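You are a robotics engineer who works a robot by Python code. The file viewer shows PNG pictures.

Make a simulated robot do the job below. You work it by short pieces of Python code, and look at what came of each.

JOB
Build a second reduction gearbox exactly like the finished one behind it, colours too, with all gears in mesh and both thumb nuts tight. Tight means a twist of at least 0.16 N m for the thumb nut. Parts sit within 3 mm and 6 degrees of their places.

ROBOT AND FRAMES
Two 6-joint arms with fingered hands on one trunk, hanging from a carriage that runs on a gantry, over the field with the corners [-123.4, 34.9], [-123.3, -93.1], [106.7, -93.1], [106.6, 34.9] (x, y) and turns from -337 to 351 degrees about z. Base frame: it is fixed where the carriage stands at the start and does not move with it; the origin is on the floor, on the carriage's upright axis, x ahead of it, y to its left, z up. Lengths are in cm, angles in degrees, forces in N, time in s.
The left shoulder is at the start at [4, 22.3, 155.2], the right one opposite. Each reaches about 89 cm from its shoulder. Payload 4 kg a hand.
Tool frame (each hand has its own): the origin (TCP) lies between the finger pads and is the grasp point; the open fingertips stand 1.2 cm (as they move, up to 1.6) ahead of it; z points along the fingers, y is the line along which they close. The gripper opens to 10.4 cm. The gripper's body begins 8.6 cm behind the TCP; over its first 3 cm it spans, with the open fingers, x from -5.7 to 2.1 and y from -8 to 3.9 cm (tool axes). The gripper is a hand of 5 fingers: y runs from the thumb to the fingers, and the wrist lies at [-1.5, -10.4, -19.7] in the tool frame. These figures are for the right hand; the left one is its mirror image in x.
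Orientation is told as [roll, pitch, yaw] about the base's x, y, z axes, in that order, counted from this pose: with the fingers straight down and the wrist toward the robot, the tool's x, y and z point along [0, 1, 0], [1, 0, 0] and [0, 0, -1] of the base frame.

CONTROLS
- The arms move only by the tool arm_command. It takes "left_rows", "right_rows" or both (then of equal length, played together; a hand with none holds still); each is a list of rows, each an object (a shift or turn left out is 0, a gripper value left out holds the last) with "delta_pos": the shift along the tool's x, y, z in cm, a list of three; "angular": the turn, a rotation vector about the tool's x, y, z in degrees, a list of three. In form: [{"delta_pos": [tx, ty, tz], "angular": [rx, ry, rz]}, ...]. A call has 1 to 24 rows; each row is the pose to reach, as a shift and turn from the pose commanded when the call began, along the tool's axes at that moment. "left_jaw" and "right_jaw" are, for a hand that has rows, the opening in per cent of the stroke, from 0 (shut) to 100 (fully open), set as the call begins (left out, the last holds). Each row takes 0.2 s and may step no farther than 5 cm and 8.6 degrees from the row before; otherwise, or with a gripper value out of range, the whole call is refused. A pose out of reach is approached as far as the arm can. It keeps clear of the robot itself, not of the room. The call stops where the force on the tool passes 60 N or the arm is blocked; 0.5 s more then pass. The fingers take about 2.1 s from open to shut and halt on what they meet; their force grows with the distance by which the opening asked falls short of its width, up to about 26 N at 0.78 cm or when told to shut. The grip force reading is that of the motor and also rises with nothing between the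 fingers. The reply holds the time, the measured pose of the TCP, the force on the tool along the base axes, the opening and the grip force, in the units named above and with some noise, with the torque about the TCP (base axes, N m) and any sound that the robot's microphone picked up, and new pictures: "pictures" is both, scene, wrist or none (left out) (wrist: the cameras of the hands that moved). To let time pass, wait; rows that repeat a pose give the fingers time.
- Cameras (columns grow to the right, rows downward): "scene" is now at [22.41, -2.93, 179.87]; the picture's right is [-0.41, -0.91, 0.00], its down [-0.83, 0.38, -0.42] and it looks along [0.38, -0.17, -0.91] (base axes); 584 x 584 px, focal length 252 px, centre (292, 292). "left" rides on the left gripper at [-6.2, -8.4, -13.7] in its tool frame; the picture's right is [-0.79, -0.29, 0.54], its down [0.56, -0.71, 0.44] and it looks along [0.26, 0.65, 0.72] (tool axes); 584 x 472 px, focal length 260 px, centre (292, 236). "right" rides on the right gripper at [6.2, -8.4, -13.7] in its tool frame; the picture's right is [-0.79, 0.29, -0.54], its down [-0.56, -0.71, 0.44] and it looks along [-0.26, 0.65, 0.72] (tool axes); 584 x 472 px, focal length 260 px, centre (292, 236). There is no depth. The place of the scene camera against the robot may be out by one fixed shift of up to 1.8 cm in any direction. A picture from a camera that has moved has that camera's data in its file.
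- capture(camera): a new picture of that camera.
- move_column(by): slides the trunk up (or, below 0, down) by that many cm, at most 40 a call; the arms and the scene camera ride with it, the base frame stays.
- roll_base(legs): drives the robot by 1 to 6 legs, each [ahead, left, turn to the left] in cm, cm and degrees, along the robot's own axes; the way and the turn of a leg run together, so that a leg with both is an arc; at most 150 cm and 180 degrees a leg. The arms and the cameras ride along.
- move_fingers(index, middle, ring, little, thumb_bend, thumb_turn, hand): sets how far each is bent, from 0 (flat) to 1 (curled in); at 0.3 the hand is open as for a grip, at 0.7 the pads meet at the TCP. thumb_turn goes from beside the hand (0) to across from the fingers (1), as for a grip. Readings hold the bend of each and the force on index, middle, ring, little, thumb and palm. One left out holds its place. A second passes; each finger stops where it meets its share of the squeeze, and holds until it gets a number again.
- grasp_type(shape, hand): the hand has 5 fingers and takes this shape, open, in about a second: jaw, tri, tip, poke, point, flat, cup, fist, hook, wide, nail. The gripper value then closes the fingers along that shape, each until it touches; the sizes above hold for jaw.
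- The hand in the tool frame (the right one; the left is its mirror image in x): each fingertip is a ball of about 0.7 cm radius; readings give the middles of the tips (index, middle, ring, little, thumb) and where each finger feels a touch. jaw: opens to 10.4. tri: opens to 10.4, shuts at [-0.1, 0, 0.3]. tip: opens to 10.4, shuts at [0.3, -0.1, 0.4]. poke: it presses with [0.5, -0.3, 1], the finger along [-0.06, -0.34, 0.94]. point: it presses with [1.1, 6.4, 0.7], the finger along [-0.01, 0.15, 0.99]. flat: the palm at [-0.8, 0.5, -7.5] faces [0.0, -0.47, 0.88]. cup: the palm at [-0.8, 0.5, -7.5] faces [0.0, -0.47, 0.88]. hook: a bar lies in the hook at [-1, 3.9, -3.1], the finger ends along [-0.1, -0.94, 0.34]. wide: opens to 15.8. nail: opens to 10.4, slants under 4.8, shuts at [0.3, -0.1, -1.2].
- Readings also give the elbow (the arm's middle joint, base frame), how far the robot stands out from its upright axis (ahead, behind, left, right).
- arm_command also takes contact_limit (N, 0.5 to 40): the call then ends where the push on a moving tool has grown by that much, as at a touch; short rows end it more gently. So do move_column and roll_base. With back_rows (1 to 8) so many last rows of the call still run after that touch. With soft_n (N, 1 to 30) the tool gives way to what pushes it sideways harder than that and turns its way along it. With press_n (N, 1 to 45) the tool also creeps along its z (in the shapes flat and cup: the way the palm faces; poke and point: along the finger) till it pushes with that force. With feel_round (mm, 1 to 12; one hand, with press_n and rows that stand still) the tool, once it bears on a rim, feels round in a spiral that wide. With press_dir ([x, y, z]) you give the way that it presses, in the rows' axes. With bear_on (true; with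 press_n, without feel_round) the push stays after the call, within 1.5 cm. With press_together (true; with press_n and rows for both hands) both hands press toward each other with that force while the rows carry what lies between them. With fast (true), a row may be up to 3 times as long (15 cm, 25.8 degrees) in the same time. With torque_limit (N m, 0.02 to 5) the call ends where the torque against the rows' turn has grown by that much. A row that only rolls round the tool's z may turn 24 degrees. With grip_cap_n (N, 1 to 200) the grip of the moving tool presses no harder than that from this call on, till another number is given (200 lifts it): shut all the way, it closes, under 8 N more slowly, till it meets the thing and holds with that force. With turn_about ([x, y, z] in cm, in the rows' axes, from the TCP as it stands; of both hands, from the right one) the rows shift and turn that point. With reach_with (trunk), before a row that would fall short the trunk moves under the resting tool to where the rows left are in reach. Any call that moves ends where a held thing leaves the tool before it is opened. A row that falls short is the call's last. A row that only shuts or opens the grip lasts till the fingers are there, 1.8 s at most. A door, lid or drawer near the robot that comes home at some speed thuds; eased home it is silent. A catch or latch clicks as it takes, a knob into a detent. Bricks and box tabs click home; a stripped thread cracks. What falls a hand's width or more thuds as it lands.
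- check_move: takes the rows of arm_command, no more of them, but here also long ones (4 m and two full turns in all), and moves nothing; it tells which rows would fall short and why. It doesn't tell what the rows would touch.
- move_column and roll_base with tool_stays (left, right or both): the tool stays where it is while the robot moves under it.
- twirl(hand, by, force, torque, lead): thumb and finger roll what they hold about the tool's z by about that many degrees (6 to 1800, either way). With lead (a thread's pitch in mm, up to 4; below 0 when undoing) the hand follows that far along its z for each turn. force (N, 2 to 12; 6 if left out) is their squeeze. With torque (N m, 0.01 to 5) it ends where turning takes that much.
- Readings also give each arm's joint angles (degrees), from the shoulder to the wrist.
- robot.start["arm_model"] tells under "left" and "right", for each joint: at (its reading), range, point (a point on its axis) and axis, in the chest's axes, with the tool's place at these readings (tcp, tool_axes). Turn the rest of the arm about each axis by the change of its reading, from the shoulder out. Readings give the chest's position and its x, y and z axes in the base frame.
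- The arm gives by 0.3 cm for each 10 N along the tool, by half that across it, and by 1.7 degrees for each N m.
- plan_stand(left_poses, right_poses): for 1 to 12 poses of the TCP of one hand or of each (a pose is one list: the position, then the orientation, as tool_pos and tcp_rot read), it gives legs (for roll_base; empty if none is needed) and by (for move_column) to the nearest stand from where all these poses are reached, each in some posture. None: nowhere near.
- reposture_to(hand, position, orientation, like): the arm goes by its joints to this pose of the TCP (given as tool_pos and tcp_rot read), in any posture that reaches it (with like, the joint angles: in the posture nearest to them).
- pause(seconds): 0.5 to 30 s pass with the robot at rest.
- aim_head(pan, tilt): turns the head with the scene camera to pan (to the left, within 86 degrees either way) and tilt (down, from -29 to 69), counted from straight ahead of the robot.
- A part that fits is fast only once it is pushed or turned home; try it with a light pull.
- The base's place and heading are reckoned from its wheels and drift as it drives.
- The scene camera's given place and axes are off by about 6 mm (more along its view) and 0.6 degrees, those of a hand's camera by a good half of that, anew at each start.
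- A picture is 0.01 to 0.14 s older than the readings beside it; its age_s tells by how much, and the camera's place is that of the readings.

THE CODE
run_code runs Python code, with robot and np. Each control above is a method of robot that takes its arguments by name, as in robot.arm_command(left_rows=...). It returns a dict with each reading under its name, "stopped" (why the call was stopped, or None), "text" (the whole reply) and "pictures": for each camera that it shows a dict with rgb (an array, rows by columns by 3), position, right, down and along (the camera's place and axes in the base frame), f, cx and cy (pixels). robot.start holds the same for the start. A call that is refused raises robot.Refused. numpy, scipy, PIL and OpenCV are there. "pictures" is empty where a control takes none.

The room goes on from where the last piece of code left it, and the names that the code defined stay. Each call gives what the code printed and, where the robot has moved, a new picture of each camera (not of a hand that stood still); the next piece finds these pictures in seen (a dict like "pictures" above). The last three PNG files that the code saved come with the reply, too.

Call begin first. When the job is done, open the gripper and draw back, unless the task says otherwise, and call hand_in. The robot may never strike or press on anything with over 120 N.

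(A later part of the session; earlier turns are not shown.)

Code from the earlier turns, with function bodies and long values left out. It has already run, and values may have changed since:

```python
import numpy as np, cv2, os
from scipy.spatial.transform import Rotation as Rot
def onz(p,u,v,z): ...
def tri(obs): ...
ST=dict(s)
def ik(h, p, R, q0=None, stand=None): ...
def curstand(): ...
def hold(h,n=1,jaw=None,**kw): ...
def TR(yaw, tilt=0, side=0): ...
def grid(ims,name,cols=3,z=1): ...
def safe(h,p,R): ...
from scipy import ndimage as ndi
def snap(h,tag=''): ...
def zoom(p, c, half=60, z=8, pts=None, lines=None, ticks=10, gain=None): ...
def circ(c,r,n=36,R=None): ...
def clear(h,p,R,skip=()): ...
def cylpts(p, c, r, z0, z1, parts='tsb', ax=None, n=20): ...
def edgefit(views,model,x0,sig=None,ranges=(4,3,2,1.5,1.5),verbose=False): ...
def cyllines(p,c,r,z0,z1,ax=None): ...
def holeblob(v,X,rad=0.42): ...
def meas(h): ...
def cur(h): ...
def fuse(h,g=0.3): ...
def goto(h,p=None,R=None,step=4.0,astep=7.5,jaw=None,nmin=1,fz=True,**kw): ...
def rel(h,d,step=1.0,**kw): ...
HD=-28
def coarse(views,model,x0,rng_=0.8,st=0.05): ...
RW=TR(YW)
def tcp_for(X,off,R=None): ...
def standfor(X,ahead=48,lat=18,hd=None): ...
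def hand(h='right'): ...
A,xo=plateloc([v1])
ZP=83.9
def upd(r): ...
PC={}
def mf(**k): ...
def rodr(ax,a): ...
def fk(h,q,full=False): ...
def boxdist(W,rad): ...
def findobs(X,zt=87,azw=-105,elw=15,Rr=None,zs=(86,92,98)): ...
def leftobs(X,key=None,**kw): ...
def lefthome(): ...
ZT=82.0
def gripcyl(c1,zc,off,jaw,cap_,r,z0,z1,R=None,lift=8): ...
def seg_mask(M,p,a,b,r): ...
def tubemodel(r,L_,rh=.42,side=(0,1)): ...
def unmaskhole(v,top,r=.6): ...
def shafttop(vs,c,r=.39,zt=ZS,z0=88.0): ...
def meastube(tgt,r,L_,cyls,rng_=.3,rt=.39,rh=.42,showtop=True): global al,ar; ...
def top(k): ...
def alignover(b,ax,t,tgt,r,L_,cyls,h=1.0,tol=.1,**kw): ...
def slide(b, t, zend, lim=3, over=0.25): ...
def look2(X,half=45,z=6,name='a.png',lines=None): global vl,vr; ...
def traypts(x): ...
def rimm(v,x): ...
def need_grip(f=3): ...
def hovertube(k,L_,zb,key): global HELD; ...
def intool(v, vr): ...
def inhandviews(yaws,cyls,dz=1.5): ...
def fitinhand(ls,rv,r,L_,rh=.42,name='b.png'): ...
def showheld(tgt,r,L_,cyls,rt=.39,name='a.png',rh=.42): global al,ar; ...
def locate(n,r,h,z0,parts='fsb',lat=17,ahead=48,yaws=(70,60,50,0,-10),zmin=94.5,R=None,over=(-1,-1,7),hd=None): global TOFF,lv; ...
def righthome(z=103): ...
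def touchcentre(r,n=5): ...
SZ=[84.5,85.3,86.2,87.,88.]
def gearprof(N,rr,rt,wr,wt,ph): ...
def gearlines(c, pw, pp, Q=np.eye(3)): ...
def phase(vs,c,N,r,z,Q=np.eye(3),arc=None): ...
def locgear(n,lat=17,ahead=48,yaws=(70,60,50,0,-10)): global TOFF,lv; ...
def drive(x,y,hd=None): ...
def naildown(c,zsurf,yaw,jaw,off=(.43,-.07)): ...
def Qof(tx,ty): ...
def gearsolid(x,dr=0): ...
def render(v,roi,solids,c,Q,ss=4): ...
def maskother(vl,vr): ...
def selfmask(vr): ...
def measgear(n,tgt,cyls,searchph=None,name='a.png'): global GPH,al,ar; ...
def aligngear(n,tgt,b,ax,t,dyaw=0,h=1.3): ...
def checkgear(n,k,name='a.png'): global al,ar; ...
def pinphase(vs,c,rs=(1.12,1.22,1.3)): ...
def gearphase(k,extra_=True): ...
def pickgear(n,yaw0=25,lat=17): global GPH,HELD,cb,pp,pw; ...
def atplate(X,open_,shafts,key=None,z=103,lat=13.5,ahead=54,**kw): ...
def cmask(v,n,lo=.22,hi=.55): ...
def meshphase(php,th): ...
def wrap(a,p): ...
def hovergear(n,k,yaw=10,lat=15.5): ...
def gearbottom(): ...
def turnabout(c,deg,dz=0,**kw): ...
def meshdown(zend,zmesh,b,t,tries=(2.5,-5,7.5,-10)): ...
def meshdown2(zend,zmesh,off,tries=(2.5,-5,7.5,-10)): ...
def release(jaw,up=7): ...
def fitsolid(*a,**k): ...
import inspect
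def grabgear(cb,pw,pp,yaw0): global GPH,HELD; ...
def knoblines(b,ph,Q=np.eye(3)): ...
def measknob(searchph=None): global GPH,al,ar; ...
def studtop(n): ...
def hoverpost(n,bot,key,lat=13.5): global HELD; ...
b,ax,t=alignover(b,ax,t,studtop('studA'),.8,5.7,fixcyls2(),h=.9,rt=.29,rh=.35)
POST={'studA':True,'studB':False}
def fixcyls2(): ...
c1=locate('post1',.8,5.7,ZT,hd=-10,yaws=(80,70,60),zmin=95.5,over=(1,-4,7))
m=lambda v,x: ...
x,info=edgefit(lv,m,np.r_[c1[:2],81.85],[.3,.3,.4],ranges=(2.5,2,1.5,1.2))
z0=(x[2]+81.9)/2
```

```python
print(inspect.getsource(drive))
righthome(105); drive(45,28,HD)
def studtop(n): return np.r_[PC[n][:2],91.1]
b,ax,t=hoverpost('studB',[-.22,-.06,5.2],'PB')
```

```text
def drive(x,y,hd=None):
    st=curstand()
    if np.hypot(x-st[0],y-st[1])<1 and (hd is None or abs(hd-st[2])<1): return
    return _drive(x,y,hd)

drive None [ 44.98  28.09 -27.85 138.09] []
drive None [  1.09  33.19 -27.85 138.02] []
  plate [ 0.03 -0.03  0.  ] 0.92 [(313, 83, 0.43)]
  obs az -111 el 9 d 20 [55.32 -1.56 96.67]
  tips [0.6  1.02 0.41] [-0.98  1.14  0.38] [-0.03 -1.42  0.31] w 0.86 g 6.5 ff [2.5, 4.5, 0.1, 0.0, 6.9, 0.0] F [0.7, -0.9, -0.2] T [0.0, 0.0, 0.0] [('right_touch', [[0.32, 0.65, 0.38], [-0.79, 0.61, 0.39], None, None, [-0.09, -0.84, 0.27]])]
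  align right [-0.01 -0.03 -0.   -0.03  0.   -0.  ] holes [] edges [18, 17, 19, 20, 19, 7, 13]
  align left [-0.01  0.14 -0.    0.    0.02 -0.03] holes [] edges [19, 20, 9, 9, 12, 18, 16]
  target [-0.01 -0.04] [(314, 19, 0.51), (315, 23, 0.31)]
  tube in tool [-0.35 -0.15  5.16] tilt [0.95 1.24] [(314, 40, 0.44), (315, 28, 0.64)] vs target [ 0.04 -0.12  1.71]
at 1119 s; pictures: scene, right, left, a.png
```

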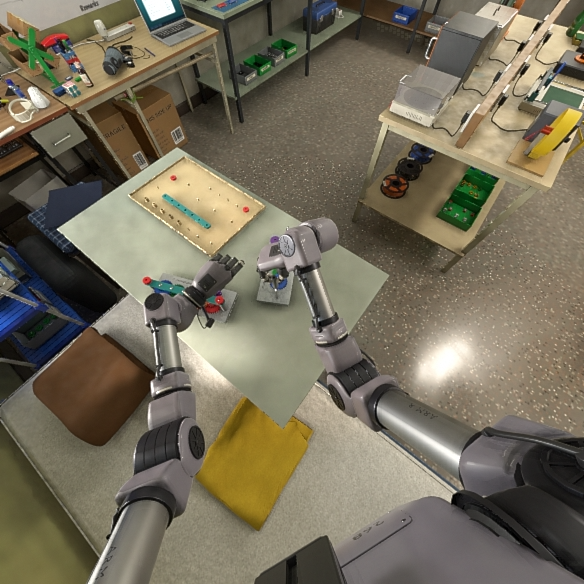

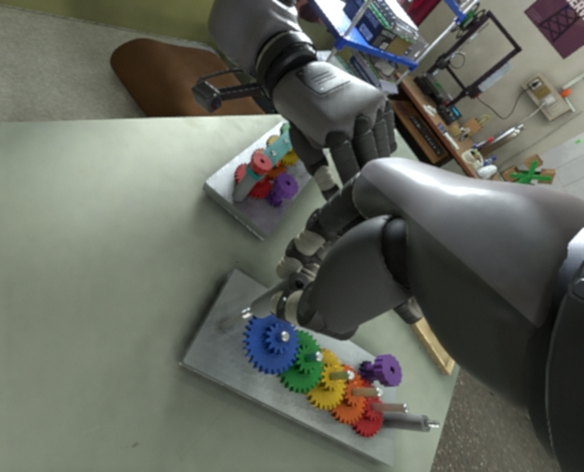

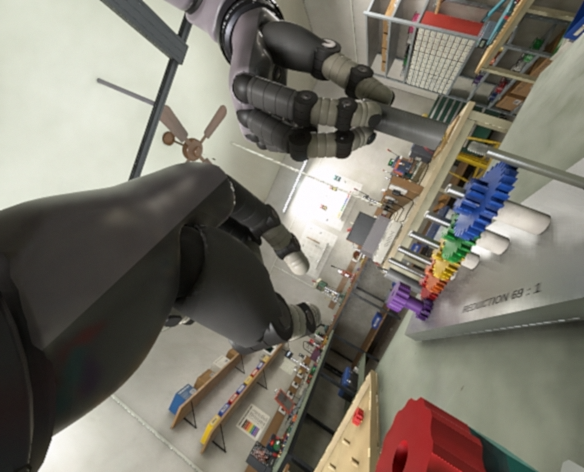

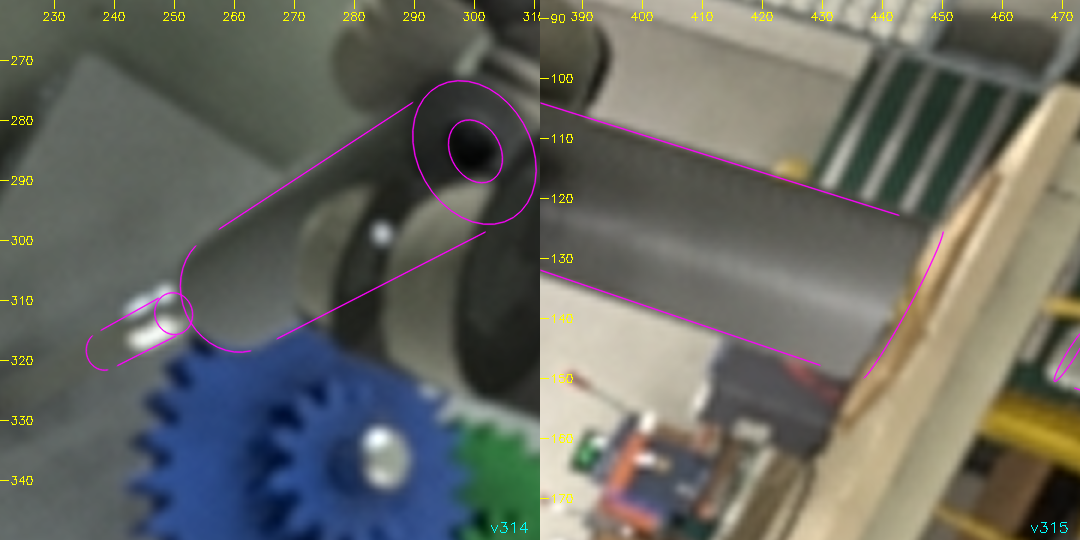

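```python
print(ST['left_force'],clear('left',*cur('left')))
b,ax,t=alignover(b,ax,t,studtop('studB'),.8,5.7,fixcyls2(),h=.9,rt=.29,rh=.35); os.replace('a.png','b.png')
zb=slide(b,t,ZP,lim=2.5,over=.1)
look2(np.r_[t[:2],87],70,4)
```

```text
[0.3, 0.0, -0.2] {'table': np.float64(9.2), 'ref': np.float64(3.3), 'plate': np.float64(6.3), 'tray': np.float64(17.0), 'ref2': np.float64(3.4)}
  align right [-0.04 -0.04 -0.    0.01 -0.02 -0.03] holes [] edges [19, 17, 19, 19, 16, 4, 20]
  align left [-0.01  0.15 -0.   -0.01  0.02 -0.02] holes [] edges [20, 20, 9, 8, 12, 18, 14]
  target [-0.   -0.03] [(316, 16, 0.65), (317, 24, 0.33)]
  tube in tool [-0.36 -0.15  5.03] tilt [-0.61 -0.03] [(316, 40, 0.41), (317, 27, 0.52)] vs target [ 0.01 -0.07  1.04]
   ["stopped in row 22 (right hand): the force on the tool changed by as much as was asked; the commanded pose now lies on the row's line, as far along as the tool got"]
STOPPED stopped in row 22 (right hand): the force on the tool changed by as much as was asked; the commanded pose now lies on the row's line, as far along as the tool got
  tips [0.6  1.02 0.41] [-0.98  1.14  0.38] [-0.03 -1.42  0.31] w 0.9 g 5.8 ff [2.9, 4.6, 0.0, 0.0, 7.0, 0.0] F [0.4, -0.4, 2.0] T [-0.02, 0.0, 0.03] [('right_touch', [[0.26, 0.53, 0.4], [-0.84, 0.65, 0.4], None, None, [-0.18, -0.86, 0.28]])]
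bottom at 84.02 wanted 83.9
at 1128 s; pictures: scene, right, b.png, a.png
```

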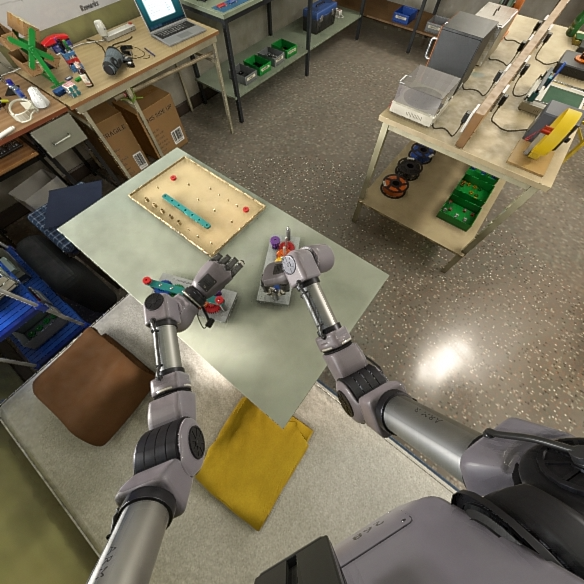

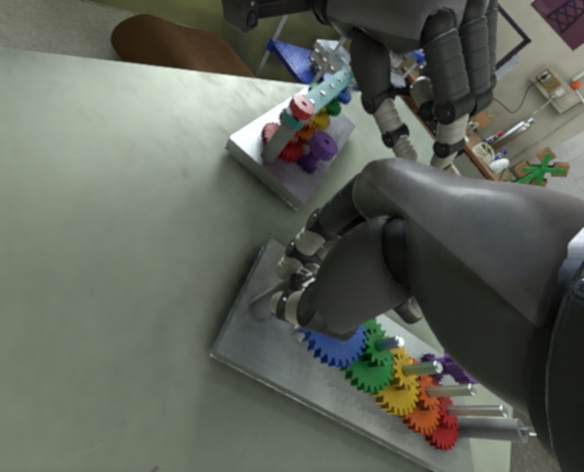

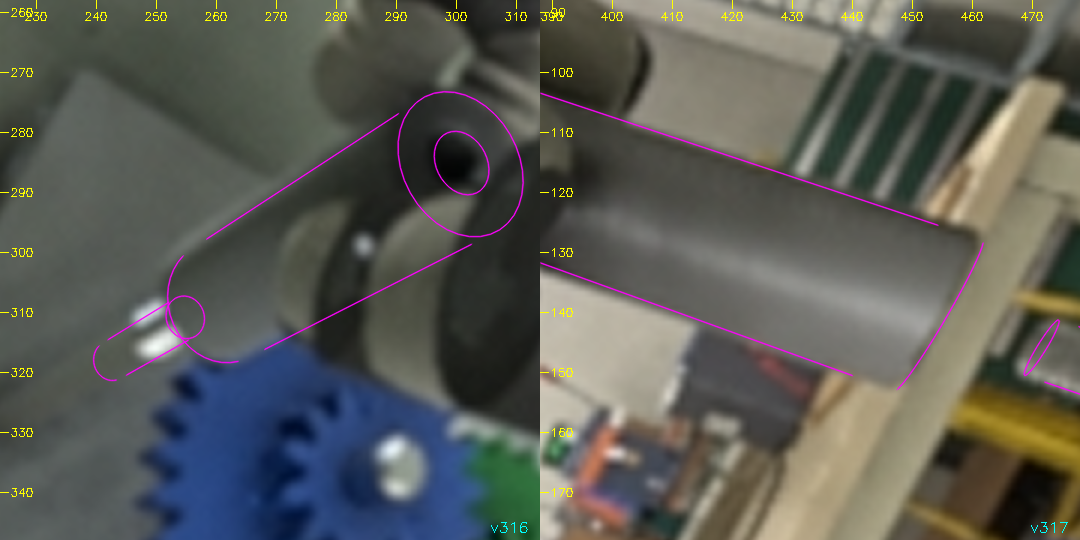

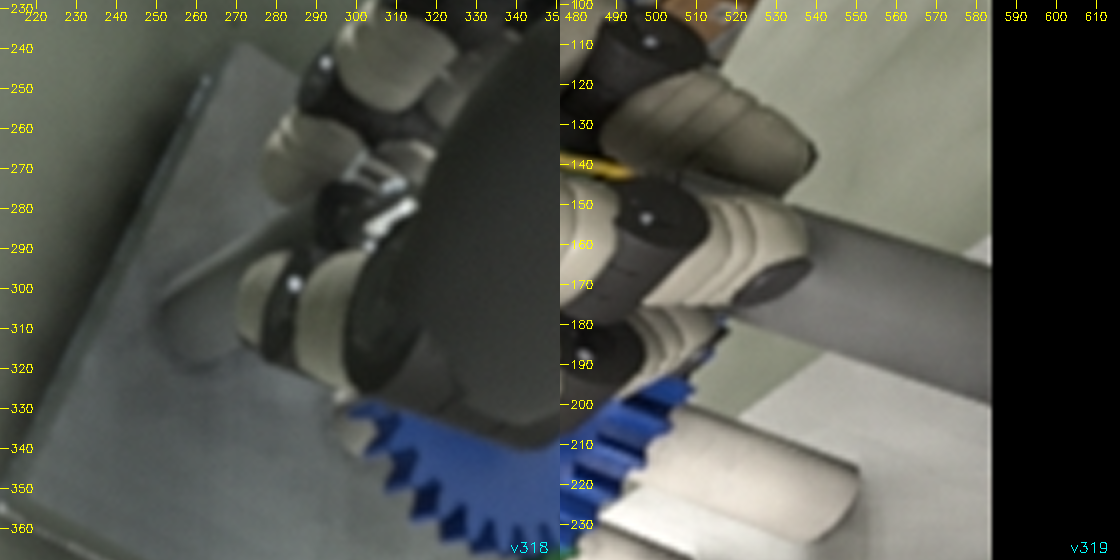

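```python
release(26,8); POST['studB']=True
goto('right',np.r_[PC['studB'][:2]+[2,-4],97],RW); upd(robot.pause(seconds=.5))
look2(np.r_[PC['studB'][:2],88],55,5,'b.png',lines=lambda v:cyllines(v,PC['studB'],.8,ZP,ZP+5.7)+cyllines(v,PC['studB'],.29,89.6,91.1))
c=np.array([96,-12,84.]); lefthome(); righthome(); x,y=standfor(c,48,17); drive(x,min(y,34))
bv=[]
for p,yw in(((94,-19,95),29.2),((103,-18,95),29.2),((110,-18,95),29.2),((90,-20,94),65),((102,-21,94),65)):
    p=np.array(p,float)
    if safe('right',p,TR(yw))[0]:
        goto('right',p,TR(yw)); upd(robot.pause(seconds=.5)); v=snap('right'); selfmask(v); bv.append(v)
grid([v['rgb'] for v in bv],'a.png',3)
```

```text
tips [0.68 2.1  0.39] [-1.03  2.17  0.4 ] [ 0.04 -2.23  0.32] w 2.69 g 0.1 ff [0.0, 0.1, 0.0, 0.0, 0.0, 0.0] F [0.0, 1.3, 0.0] T [0.0, 0.03, 0.01] []
drive None [ 60.94  26.09 -27.59 138.08] []
at 1153 s; pictures: scene, right, left, b.png, a.png
```

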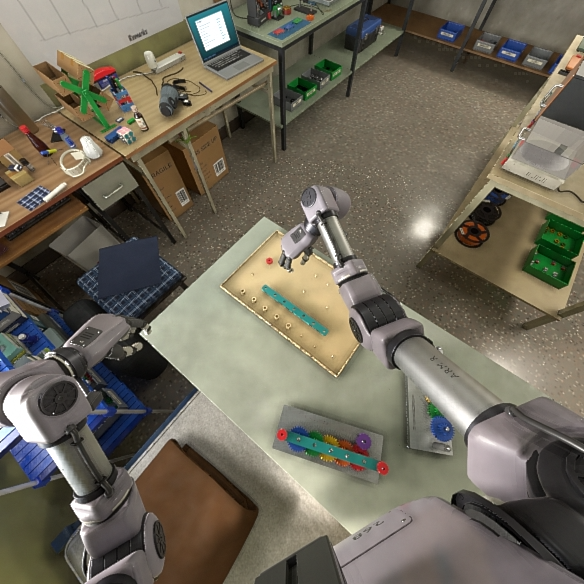

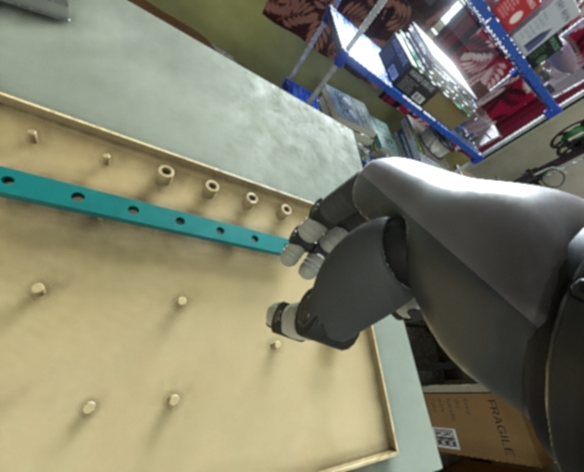

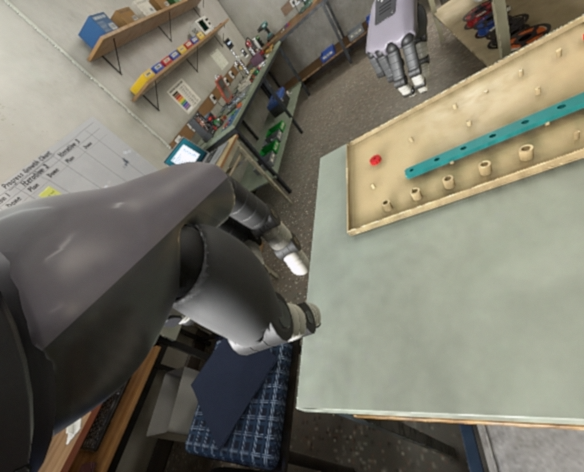

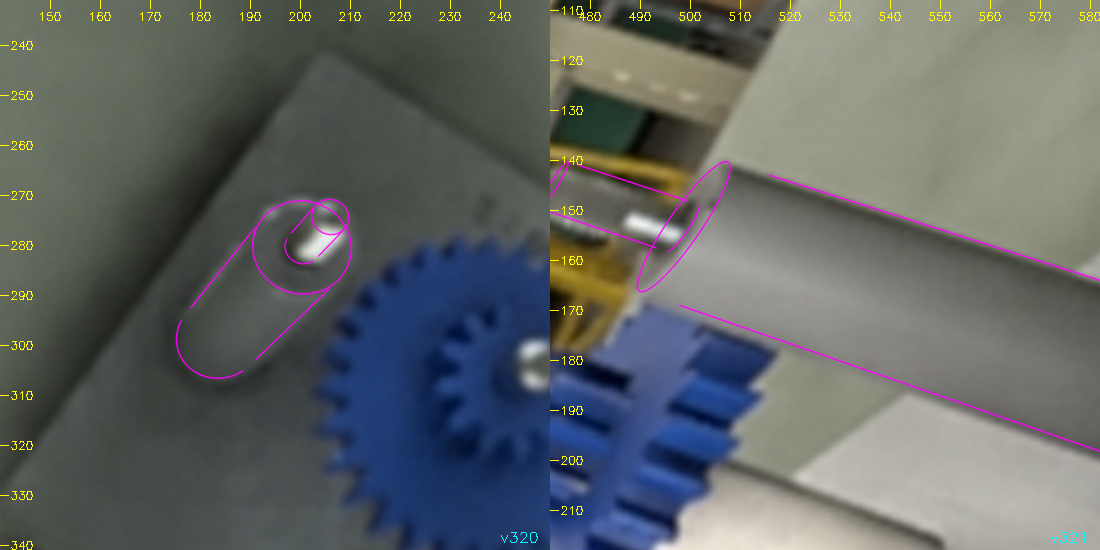

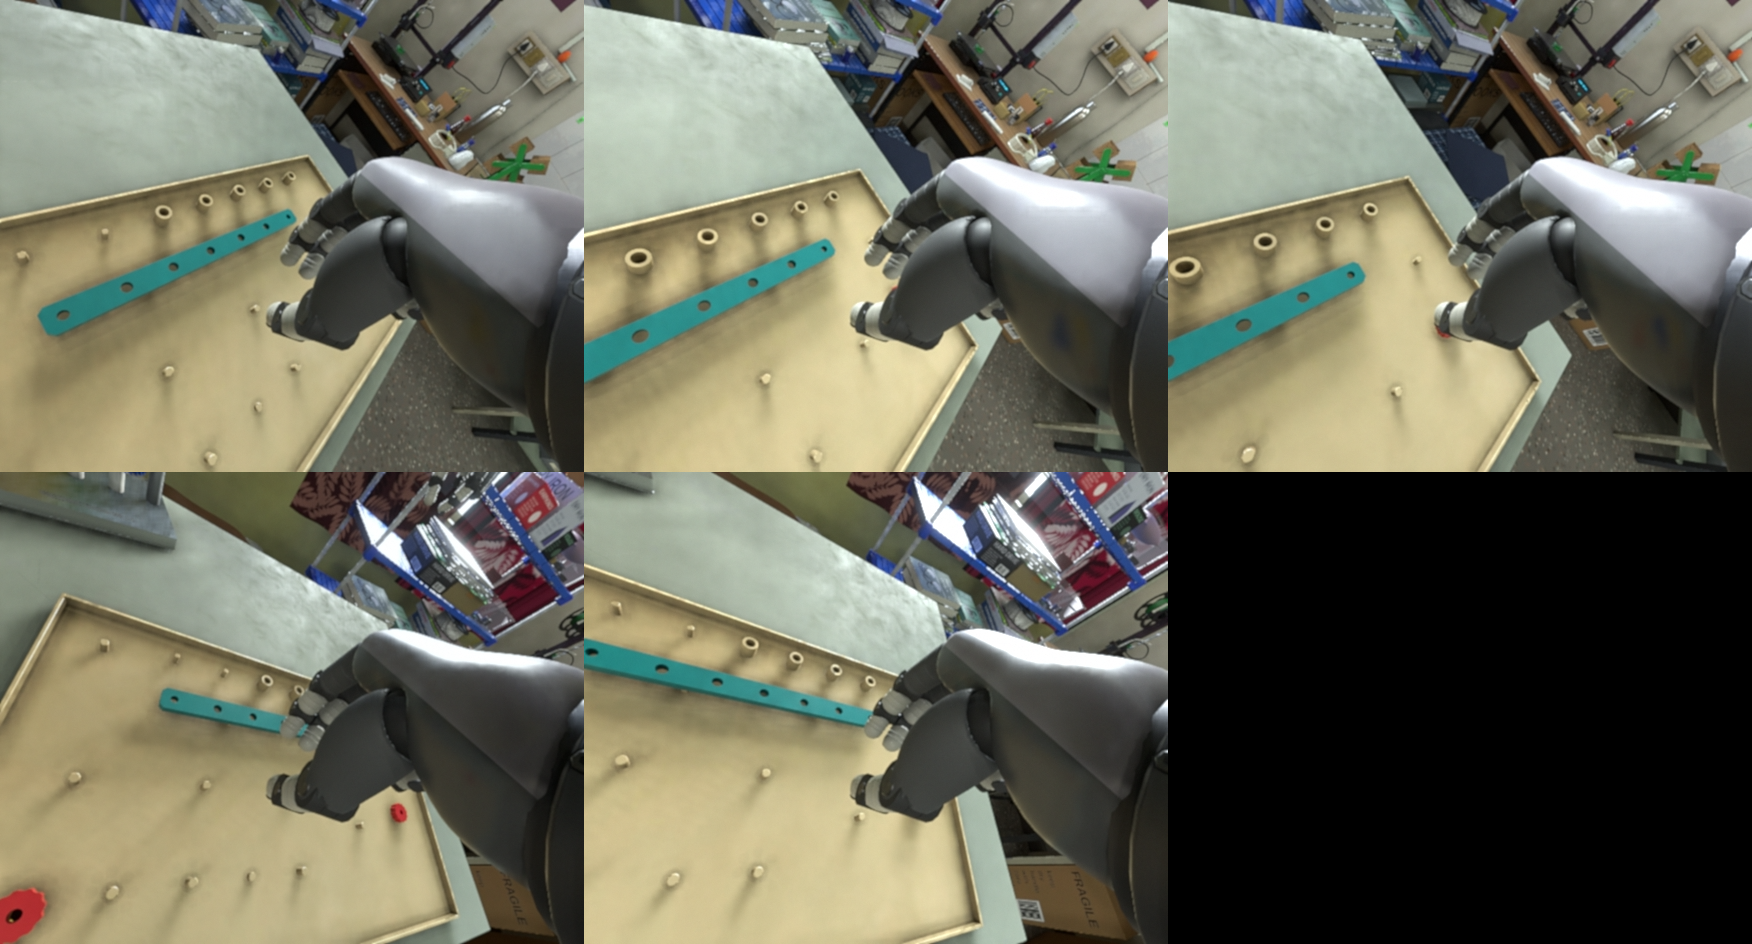

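```python
HX=np.array([-12.34,-8.12,-4.06,0,4.06,8.12,12.34])
def tealholes(v):
    m=cmask(v,'teal'); lab,n=ndi.label(m>.5); sz=ndi.sum(m>.5,lab,range(1,n+1)); out=[]
    for i in np.where(sz>150)[0]:
        B=lab==i+1; Hh=ndi.binary_fill_holes(B)&~B; l2,n2=ndi.label(Hh)
        for j in range(n2):
            r=ndi.binary_dilation(l2==j+1,iterations=2); w=(1-m)*r; yy,xx=np.nonzero(r); w=w[yy,xx]; out.append(((xx*w).sum()/w.sum()+.5,(yy*w).sum()/w.sum()+.5,w.sum()))
    return out
obs={}
for v in bv:
    for u_,v_,a in tealholes(v):
        X=onz(v,u_,v_,84.4); k=np.abs(X[0]-96-HX).argmin(); obs.setdefault(k,[]).append((v,u_,v_)); 
for k in sorted(obs):
    if len(obs[k])>1: X,e=tri(obs[k]); print(k,X,e)
grid([zoom(bv[0],[84,-12,84.4],50,6),zoom(bv[2],[107,-12,84.4],50,6),zoom(bv[3],[85,-12,84.4],50,6),zoom(bv[4],[92,-12,84.4],50,6)],'a.png',2)
```

```text
0 [ 83.75 -11.9   83.75] [[0.5, -1.1], [-0.3, 0.8], [-0.8, -0.5]]
1 [ 87.94 -11.94  83.76] [[0.6, -0.8], [-0.4, 0.7], [-0.4, -0.6]]
2 [ 91.95 -11.95  83.74] [[0.2, -0.5], [0.2, -0.2], [-0.2, 0.8], [-0.5, -0.6]]
3 [ 96.   -11.97  83.64] [[0.0, -0.3], [0.1, 0.0], [-0.3, 0.1]]
4 [100.06 -11.98  83.58] [[0.0, -0.3], [-0.1, 0.0], [0.1, 0.2], [-0.2, 0.1]]
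5 [104.14 -11.97  83.51] [[0.2, -0.1], [-0.2, -0.0], [-0.0, -0.1], [-0.2, 0.2]]
6 [108.4  -12.01  83.47] [[-0.0, -0.1], [0.0, 0.1]]
at 1153 s; pictures: a.png
```

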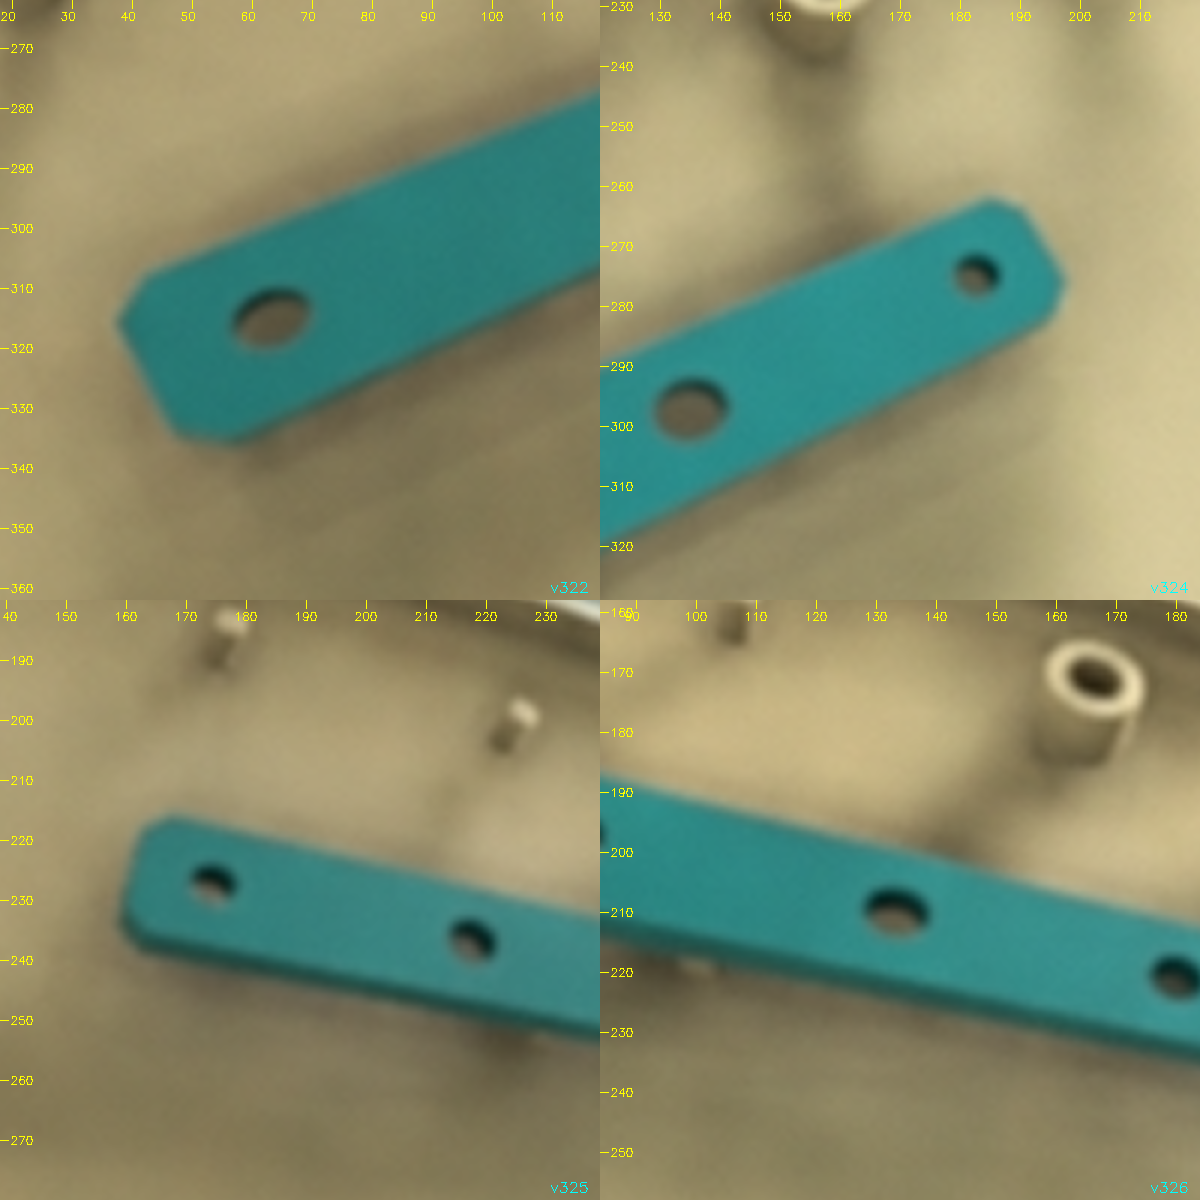

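```python
BR=dict(hl=13.55,hw=1.2,ch=.35,th=.4)
def brQ(x): return Rot.from_euler('xyz',[x[3],x[4],x[5]],degrees=True).as_matrix()
def brpts(v,c,Q,hl,hw,th,holes=True,n=30):
    # c: centre of the top face; returns edge points seen from v
    w=Q.T@(v['position']-c); X=[];T=[]
    for sg in(1,-1):
        xs=np.linspace(-hl+.8,hl-.8,n); near=sg*w[1]>hw
        for z in ([0,-th] if near else [0 if w[2]>0 else -th]):
            X+=[[a,sg*hw,z] for a in xs]; T+=[[1,0,0]]*n
        near=sg*w[0]>hl
        X+=[[sg*hl,a,-th if near else 0] for a in np.linspace(-.6,.6,5)]; T+=[[0,1,0]]*5
    if holes and w[2]/np.linalg.norm(w)>.3:
        for k,hx in enumerate(HX):
            r=BR['re'] if k in(0,6) else BR['rm']; a0=np.arctan2(w[1],w[0]-hx)
            for a in a0+np.linspace(0,2*np.pi,10,endpoint=False): X.append([hx+r*np.cos(a),r*np.sin(a),0]); T.append([-np.sin(a),np.cos(a),0])
    return c+np.array(X)@Q.T,np.array(T,float)@Q.T
BR.update(re=.35,rm=.43)
def mB(v,x):
    BR['re'],BR['rm']=x[7],x[8]
    return brpts(v,x[:3],brQ([0,0,0,0,0,x[3]]),x[4],x[5],x[6])
x,info=edgefit(bv,mB,[96.05,-11.96,83.7,-.2,13.55,1.2,.4,.35,.43],[.2,.2,.3,1,.3,.2,.2,.05,.05],ranges=(3,2,1.5,1.2)); print(x,info)
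BR.update(hl=x[4],hw=x[5],th=x[6]); BC=x[:3].copy(); BY=x[3]
def brlines(c,Q):
    hl,hw,ch,th=BR['hl'],BR['hw'],BR['ch'],BR['th']
    o=np.array([[-hl,-hw+ch],[-hl+ch,-hw],[hl-ch,-hw],[hl,-hw+ch],[hl,hw-ch],[hl-ch,hw],[-hl+ch,hw],[-hl,hw-ch],[-hl,-hw+ch]])
    return [c+np.c_[o,np.full(9,z)]@Q.T for z in(0,-th)]+[circ(c+Q@[hx,0,0],BR['re'] if k in(0,6) else BR['rm'],R=Q) for k,hx in enumerate(HX)]
Q=brQ([0,0,0,0,0,BY])
grid([zoom(v,X,50,6,lines=brlines(BC,Q)) for v,X in((bv[0],[84,-12,84]),(bv[2],[107,-12,84]),(bv[3],[85,-12,84]),(bv[4],[92,-12,84]))],'a.png',2)
print(standfor(BC,48,17,33))
```

```text
[ 96.03 -11.96  83.83  -0.38  13.48   1.1    0.39   0.32   0.42] [(322, 169, 0.45), (323, 122, 0.35), (324, 82, 0.38), (325, 36, 0.54), (326, 123, 0.51)]
(np.float64(46.511801243947595), np.float64(-23.84961934306538))
at 1153 s; pictures: a.png
```

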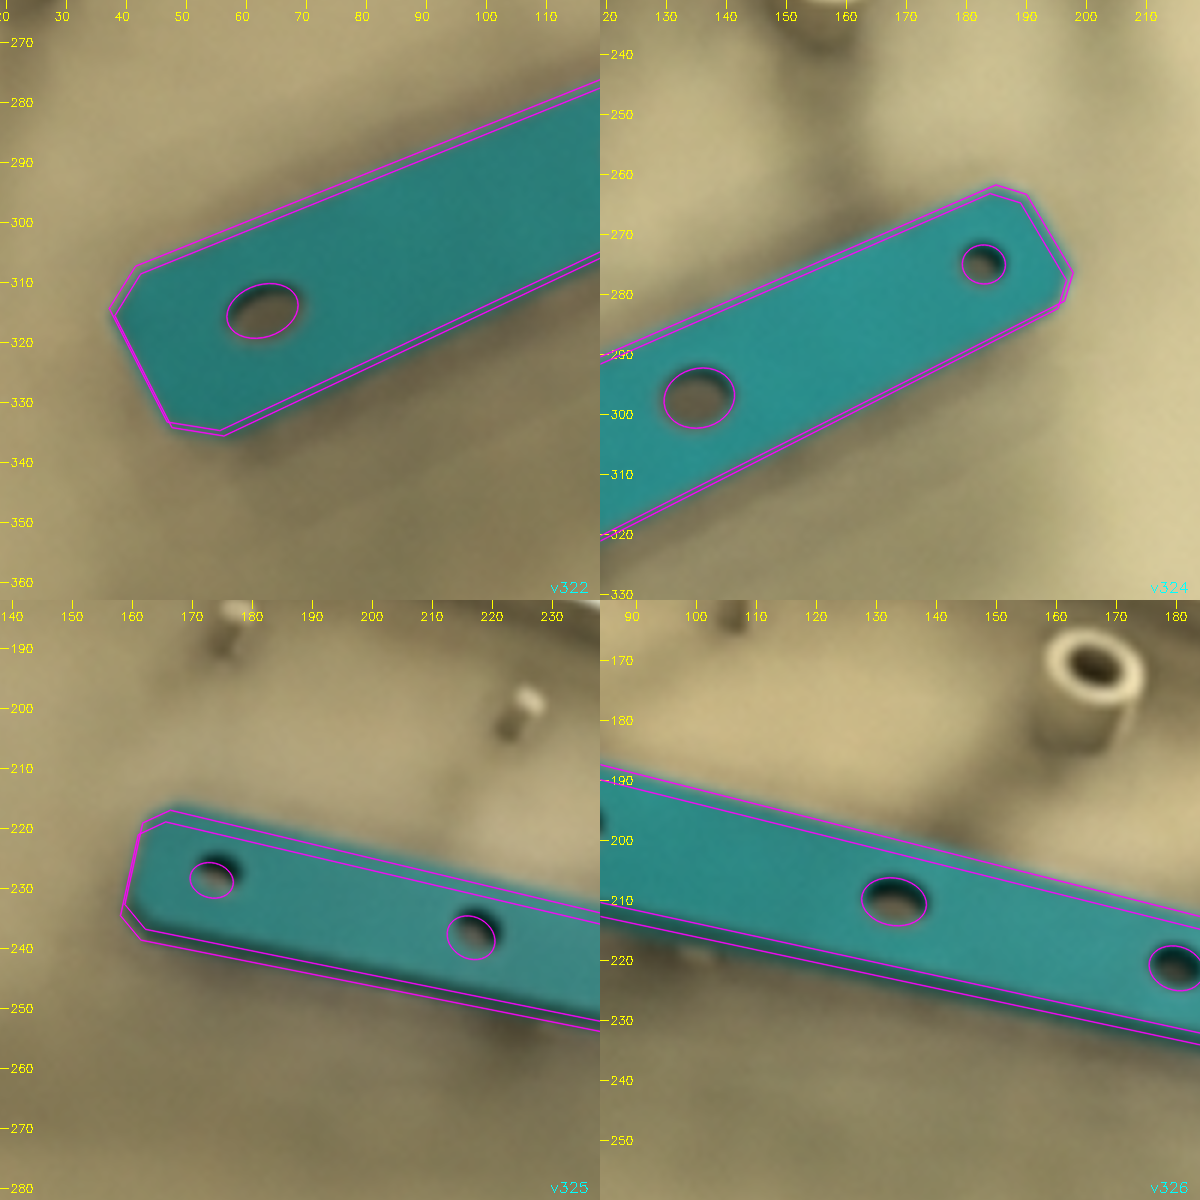

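```python
BR.update(hl=13.5,hw=1.1,th=.4,re=.33,rm=.42)
righthome(); drive(50,-15); drive(46.5,-23.85,33)
RB=TR(90); bv=[]
for p,yw in(((99,-12,93),90),((108,-14,94),90),((100,-14,94),60)):
    p=np.array(p,float)
    if safe('right',p,TR(yw))[0]:
        goto('right',p,TR(yw)); upd(robot.pause(seconds=.5)); v=snap('right'); selfmask(v); bv.append(v)
def mB2(v,x): return brpts(v,x[:3],brQ([0,0,0,0,0,x[3]]),BR['hl'],BR['hw'],BR['th'])
x,sc=coarse(bv,mB2,np.r_[BC,BY],.6,.1); x,info=edgefit(bv,mB2,x,[.3,.3,.15,1],ranges=(3,2,1.5,1.2)); print(x,info)
Q=brQ([0,0,0,0,0,x[3]]); BC=x[:3].copy(); BY=x[3]
grid([zoom(v,BC-[5,0,0],130,2,lines=brlines(BC,Q),ticks=0) for v in bv],'a.png',3)
```

```text
drive None [ 50.21 -14.98 -27.51 137.97] []
drive None [ 46.43 -23.84  32.88 138.02] []
[ 96.06 -11.95  83.83  -0.31] [(327, 143, 0.44), (328, 119, 0.35), (329, 113, 0.57)]
at 1168 s; pictures: scene, right, left, a.png
```

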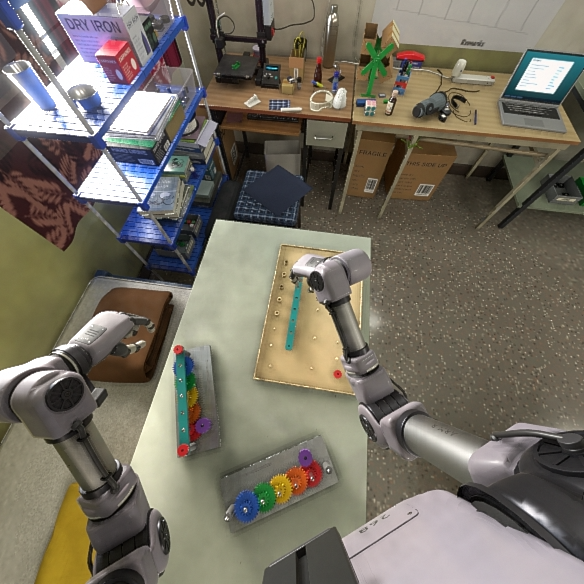

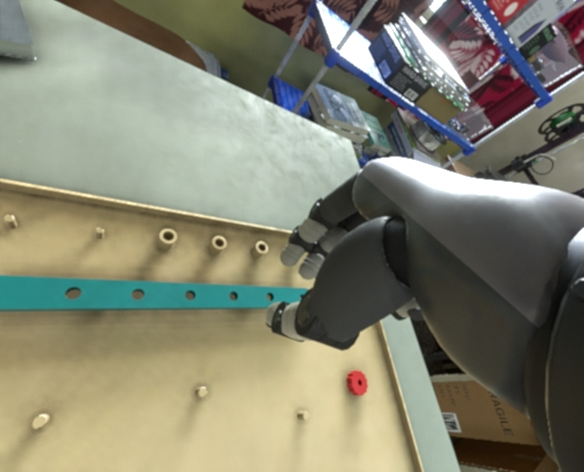

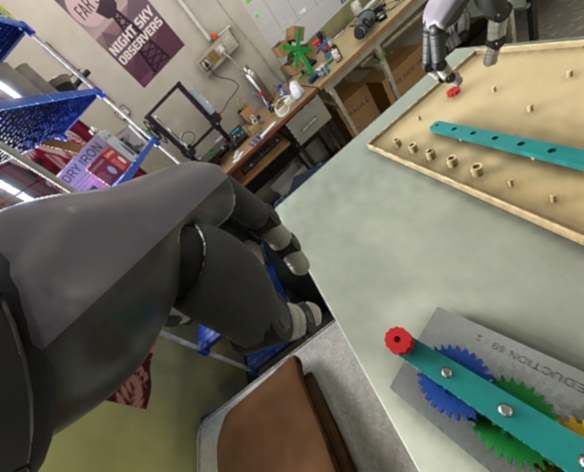

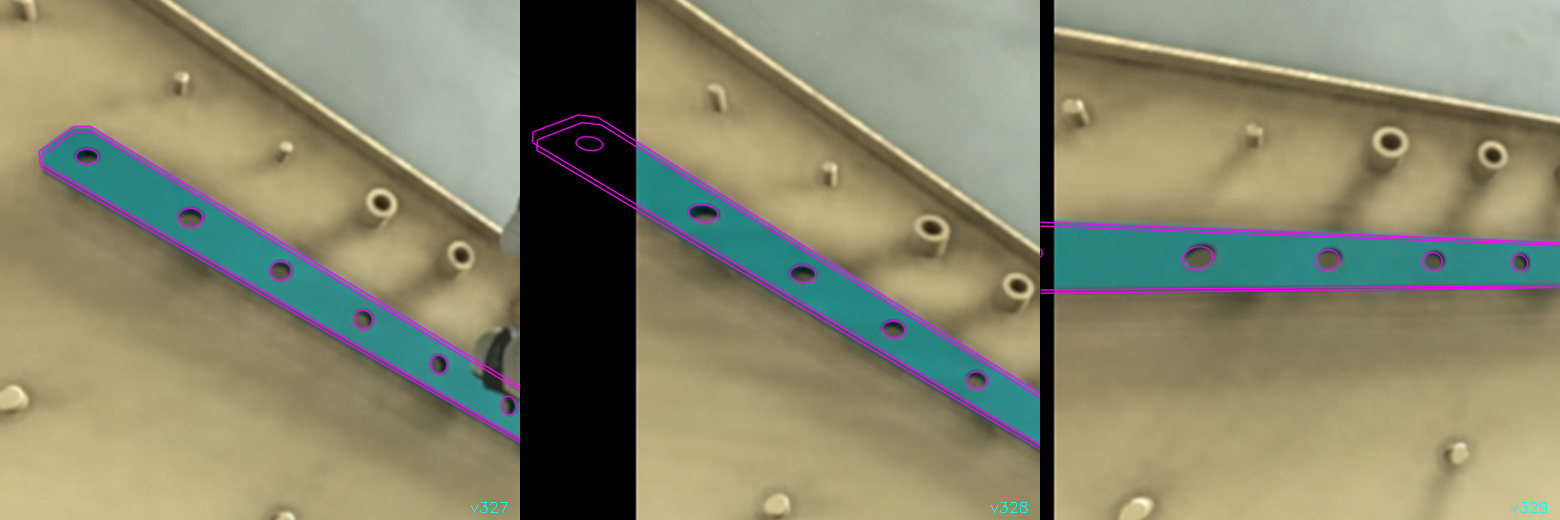

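```python
RB=TR(90+BY)
g=tcp_for([BC[0],BC[1],83.55],(-.1,-.08,.36),RB)
print(safe('right',g,RB)[0],ik('right',g,RB)[0])
goto('right',g+[0,0,8],RB,jaw=42); goto('right',g+[0,0,2.5],RB); fuse('right',.3)
r=goto('right',g,RB,step=.6,contact_limit=3,fz=False); upd(robot.pause(seconds=.5)); hand(); v1=snap('right'); print(meas('right')[0]-g)
selfmask(v1); x,info=edgefit([v1],mB2,np.r_[BC,BY],[.15,.15,.15,.3],ranges=(2,1.5,1.2)); print(x,info)
vl=snap('left')
grid([zoom(v1,(230,250),110,3,lines=brlines(BC,Q),ticks=0),zoom(vl,BC,55,6,lines=brlines(BC,Q),ticks=0)],'a.png',2)
```

```text
True [  8.69  -2.04   0.    91.19  28.81 -79.21 -57.11]
  tips [0.84 2.85 0.33] [-1.06  2.85  0.46] [-0.04 -2.96  0.3 ] w 4.17 g 0.1 ff [0.0, 0.0, 0.0, 0.0, 0.1, 0.1] F [0.2, -0.8, -0.2] T [0.02, 0.01, 0.03] []
[ 0.11 -0.09 -0.07]
[ 96.11 -11.95  83.85  -0.31] [(330, 113, 0.29)]
at 1172 s; pictures: scene, right, a.png
```

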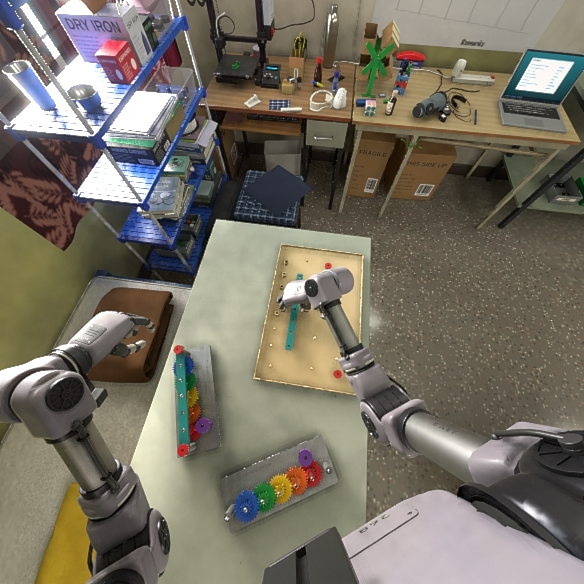

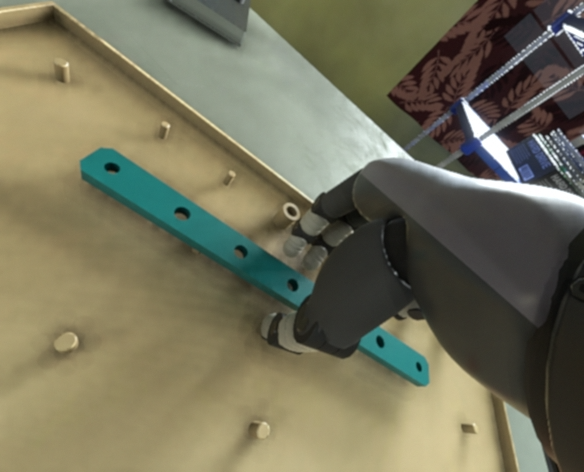

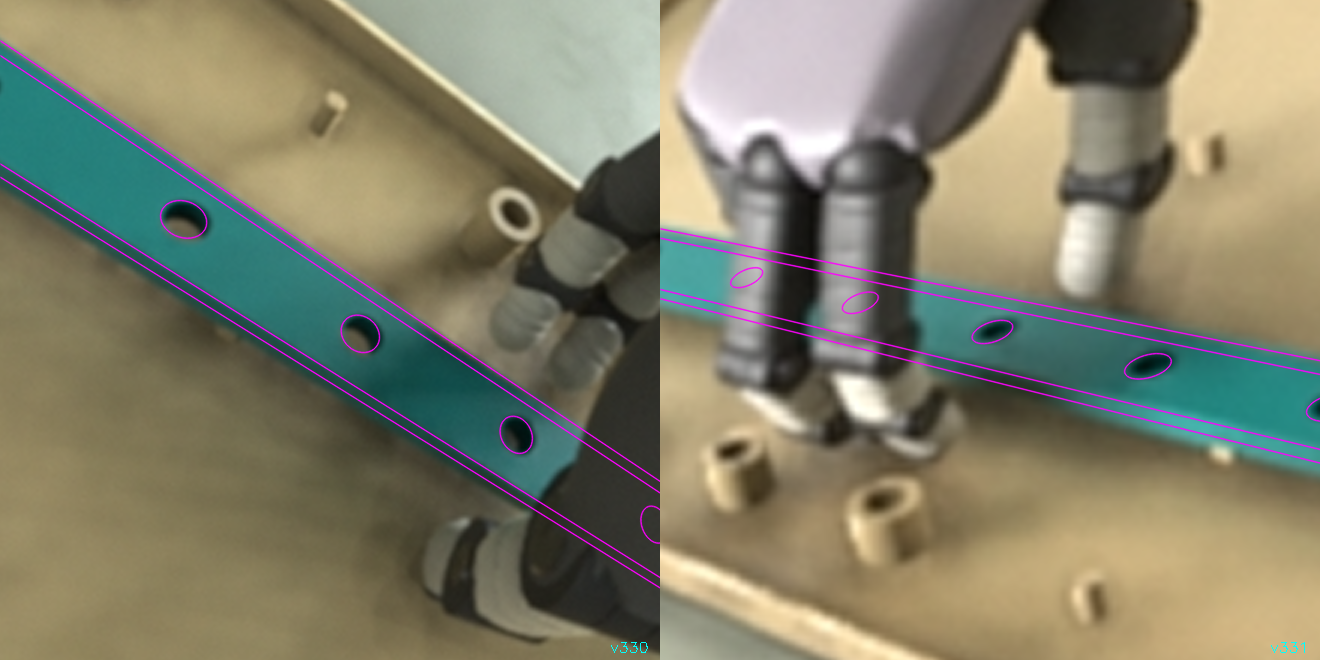

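```python
BR['th']=.6
hold('right',1,jaw=0,grip_cap_n=10); hold('right',4); hand(); v2=snap('right')
rel('right',[0,0,1.0],step=.25,contact_limit=5); upd(robot.pause(seconds=1.5)); hand(); v3=snap('right'); vl=snap('left')
def mB6(v,x): return brpts(v,x[:3],brQ(x),BR['hl'],BR['hw'],BR['th'])
selfmask(v3); maskother(vl,v3)
x0=np.r_[BC+[0,0,1],0,0,BY]
x,info=edgefit([v3],mB6,x0,[.2,.2,.2,3,2,2],ranges=(5,3,2,1.5,1.2)); print(x,info)
grid([zoom(v3,(255,265),190,2,lines=brlines(x[:3],brQ(x)),ticks=0),zoom(vl,BC,95,4,lines=brlines(x[:3],brQ(x)),ticks=0)],'a.png',2)
```

```text
tips [0.79 1.5  0.43] [-0.95  1.48  0.41] [-0.06 -1.73  0.27] w 1.77 g 10.6 ff [4.7, 4.8, 0.0, 0.0, 9.5, 0.1] F [-0.6, 0.1, -0.1] T [0.02, 0.01, -0.01] [('right_touch', [[0.67, 1.0, 0.41], [-0.99, 0.97, 0.35], None, None, [0.03, -1.15, 0.29]])]
  tips [0.79 1.5  0.43] [-0.95  1.48  0.41] [-0.06 -1.73  0.27] w 1.77 g 9.7 ff [4.9, 4.5, 0.0, 0.0, 9.4, 0.1] F [-0.6, 0.3, -0.6] T [0.03, 0.02, -0.01] [('right_touch', [[0.76, 1.06, 0.38], [-1.03, 0.97, 0.43], None, None, [-0.05, -1.16, 0.31]])]
[ 96.04 -12.15  84.92  -1.7   -0.62  -0.86] [(333, 125, 0.47)]
at 1177 s; pictures: scene, right, a.png
```

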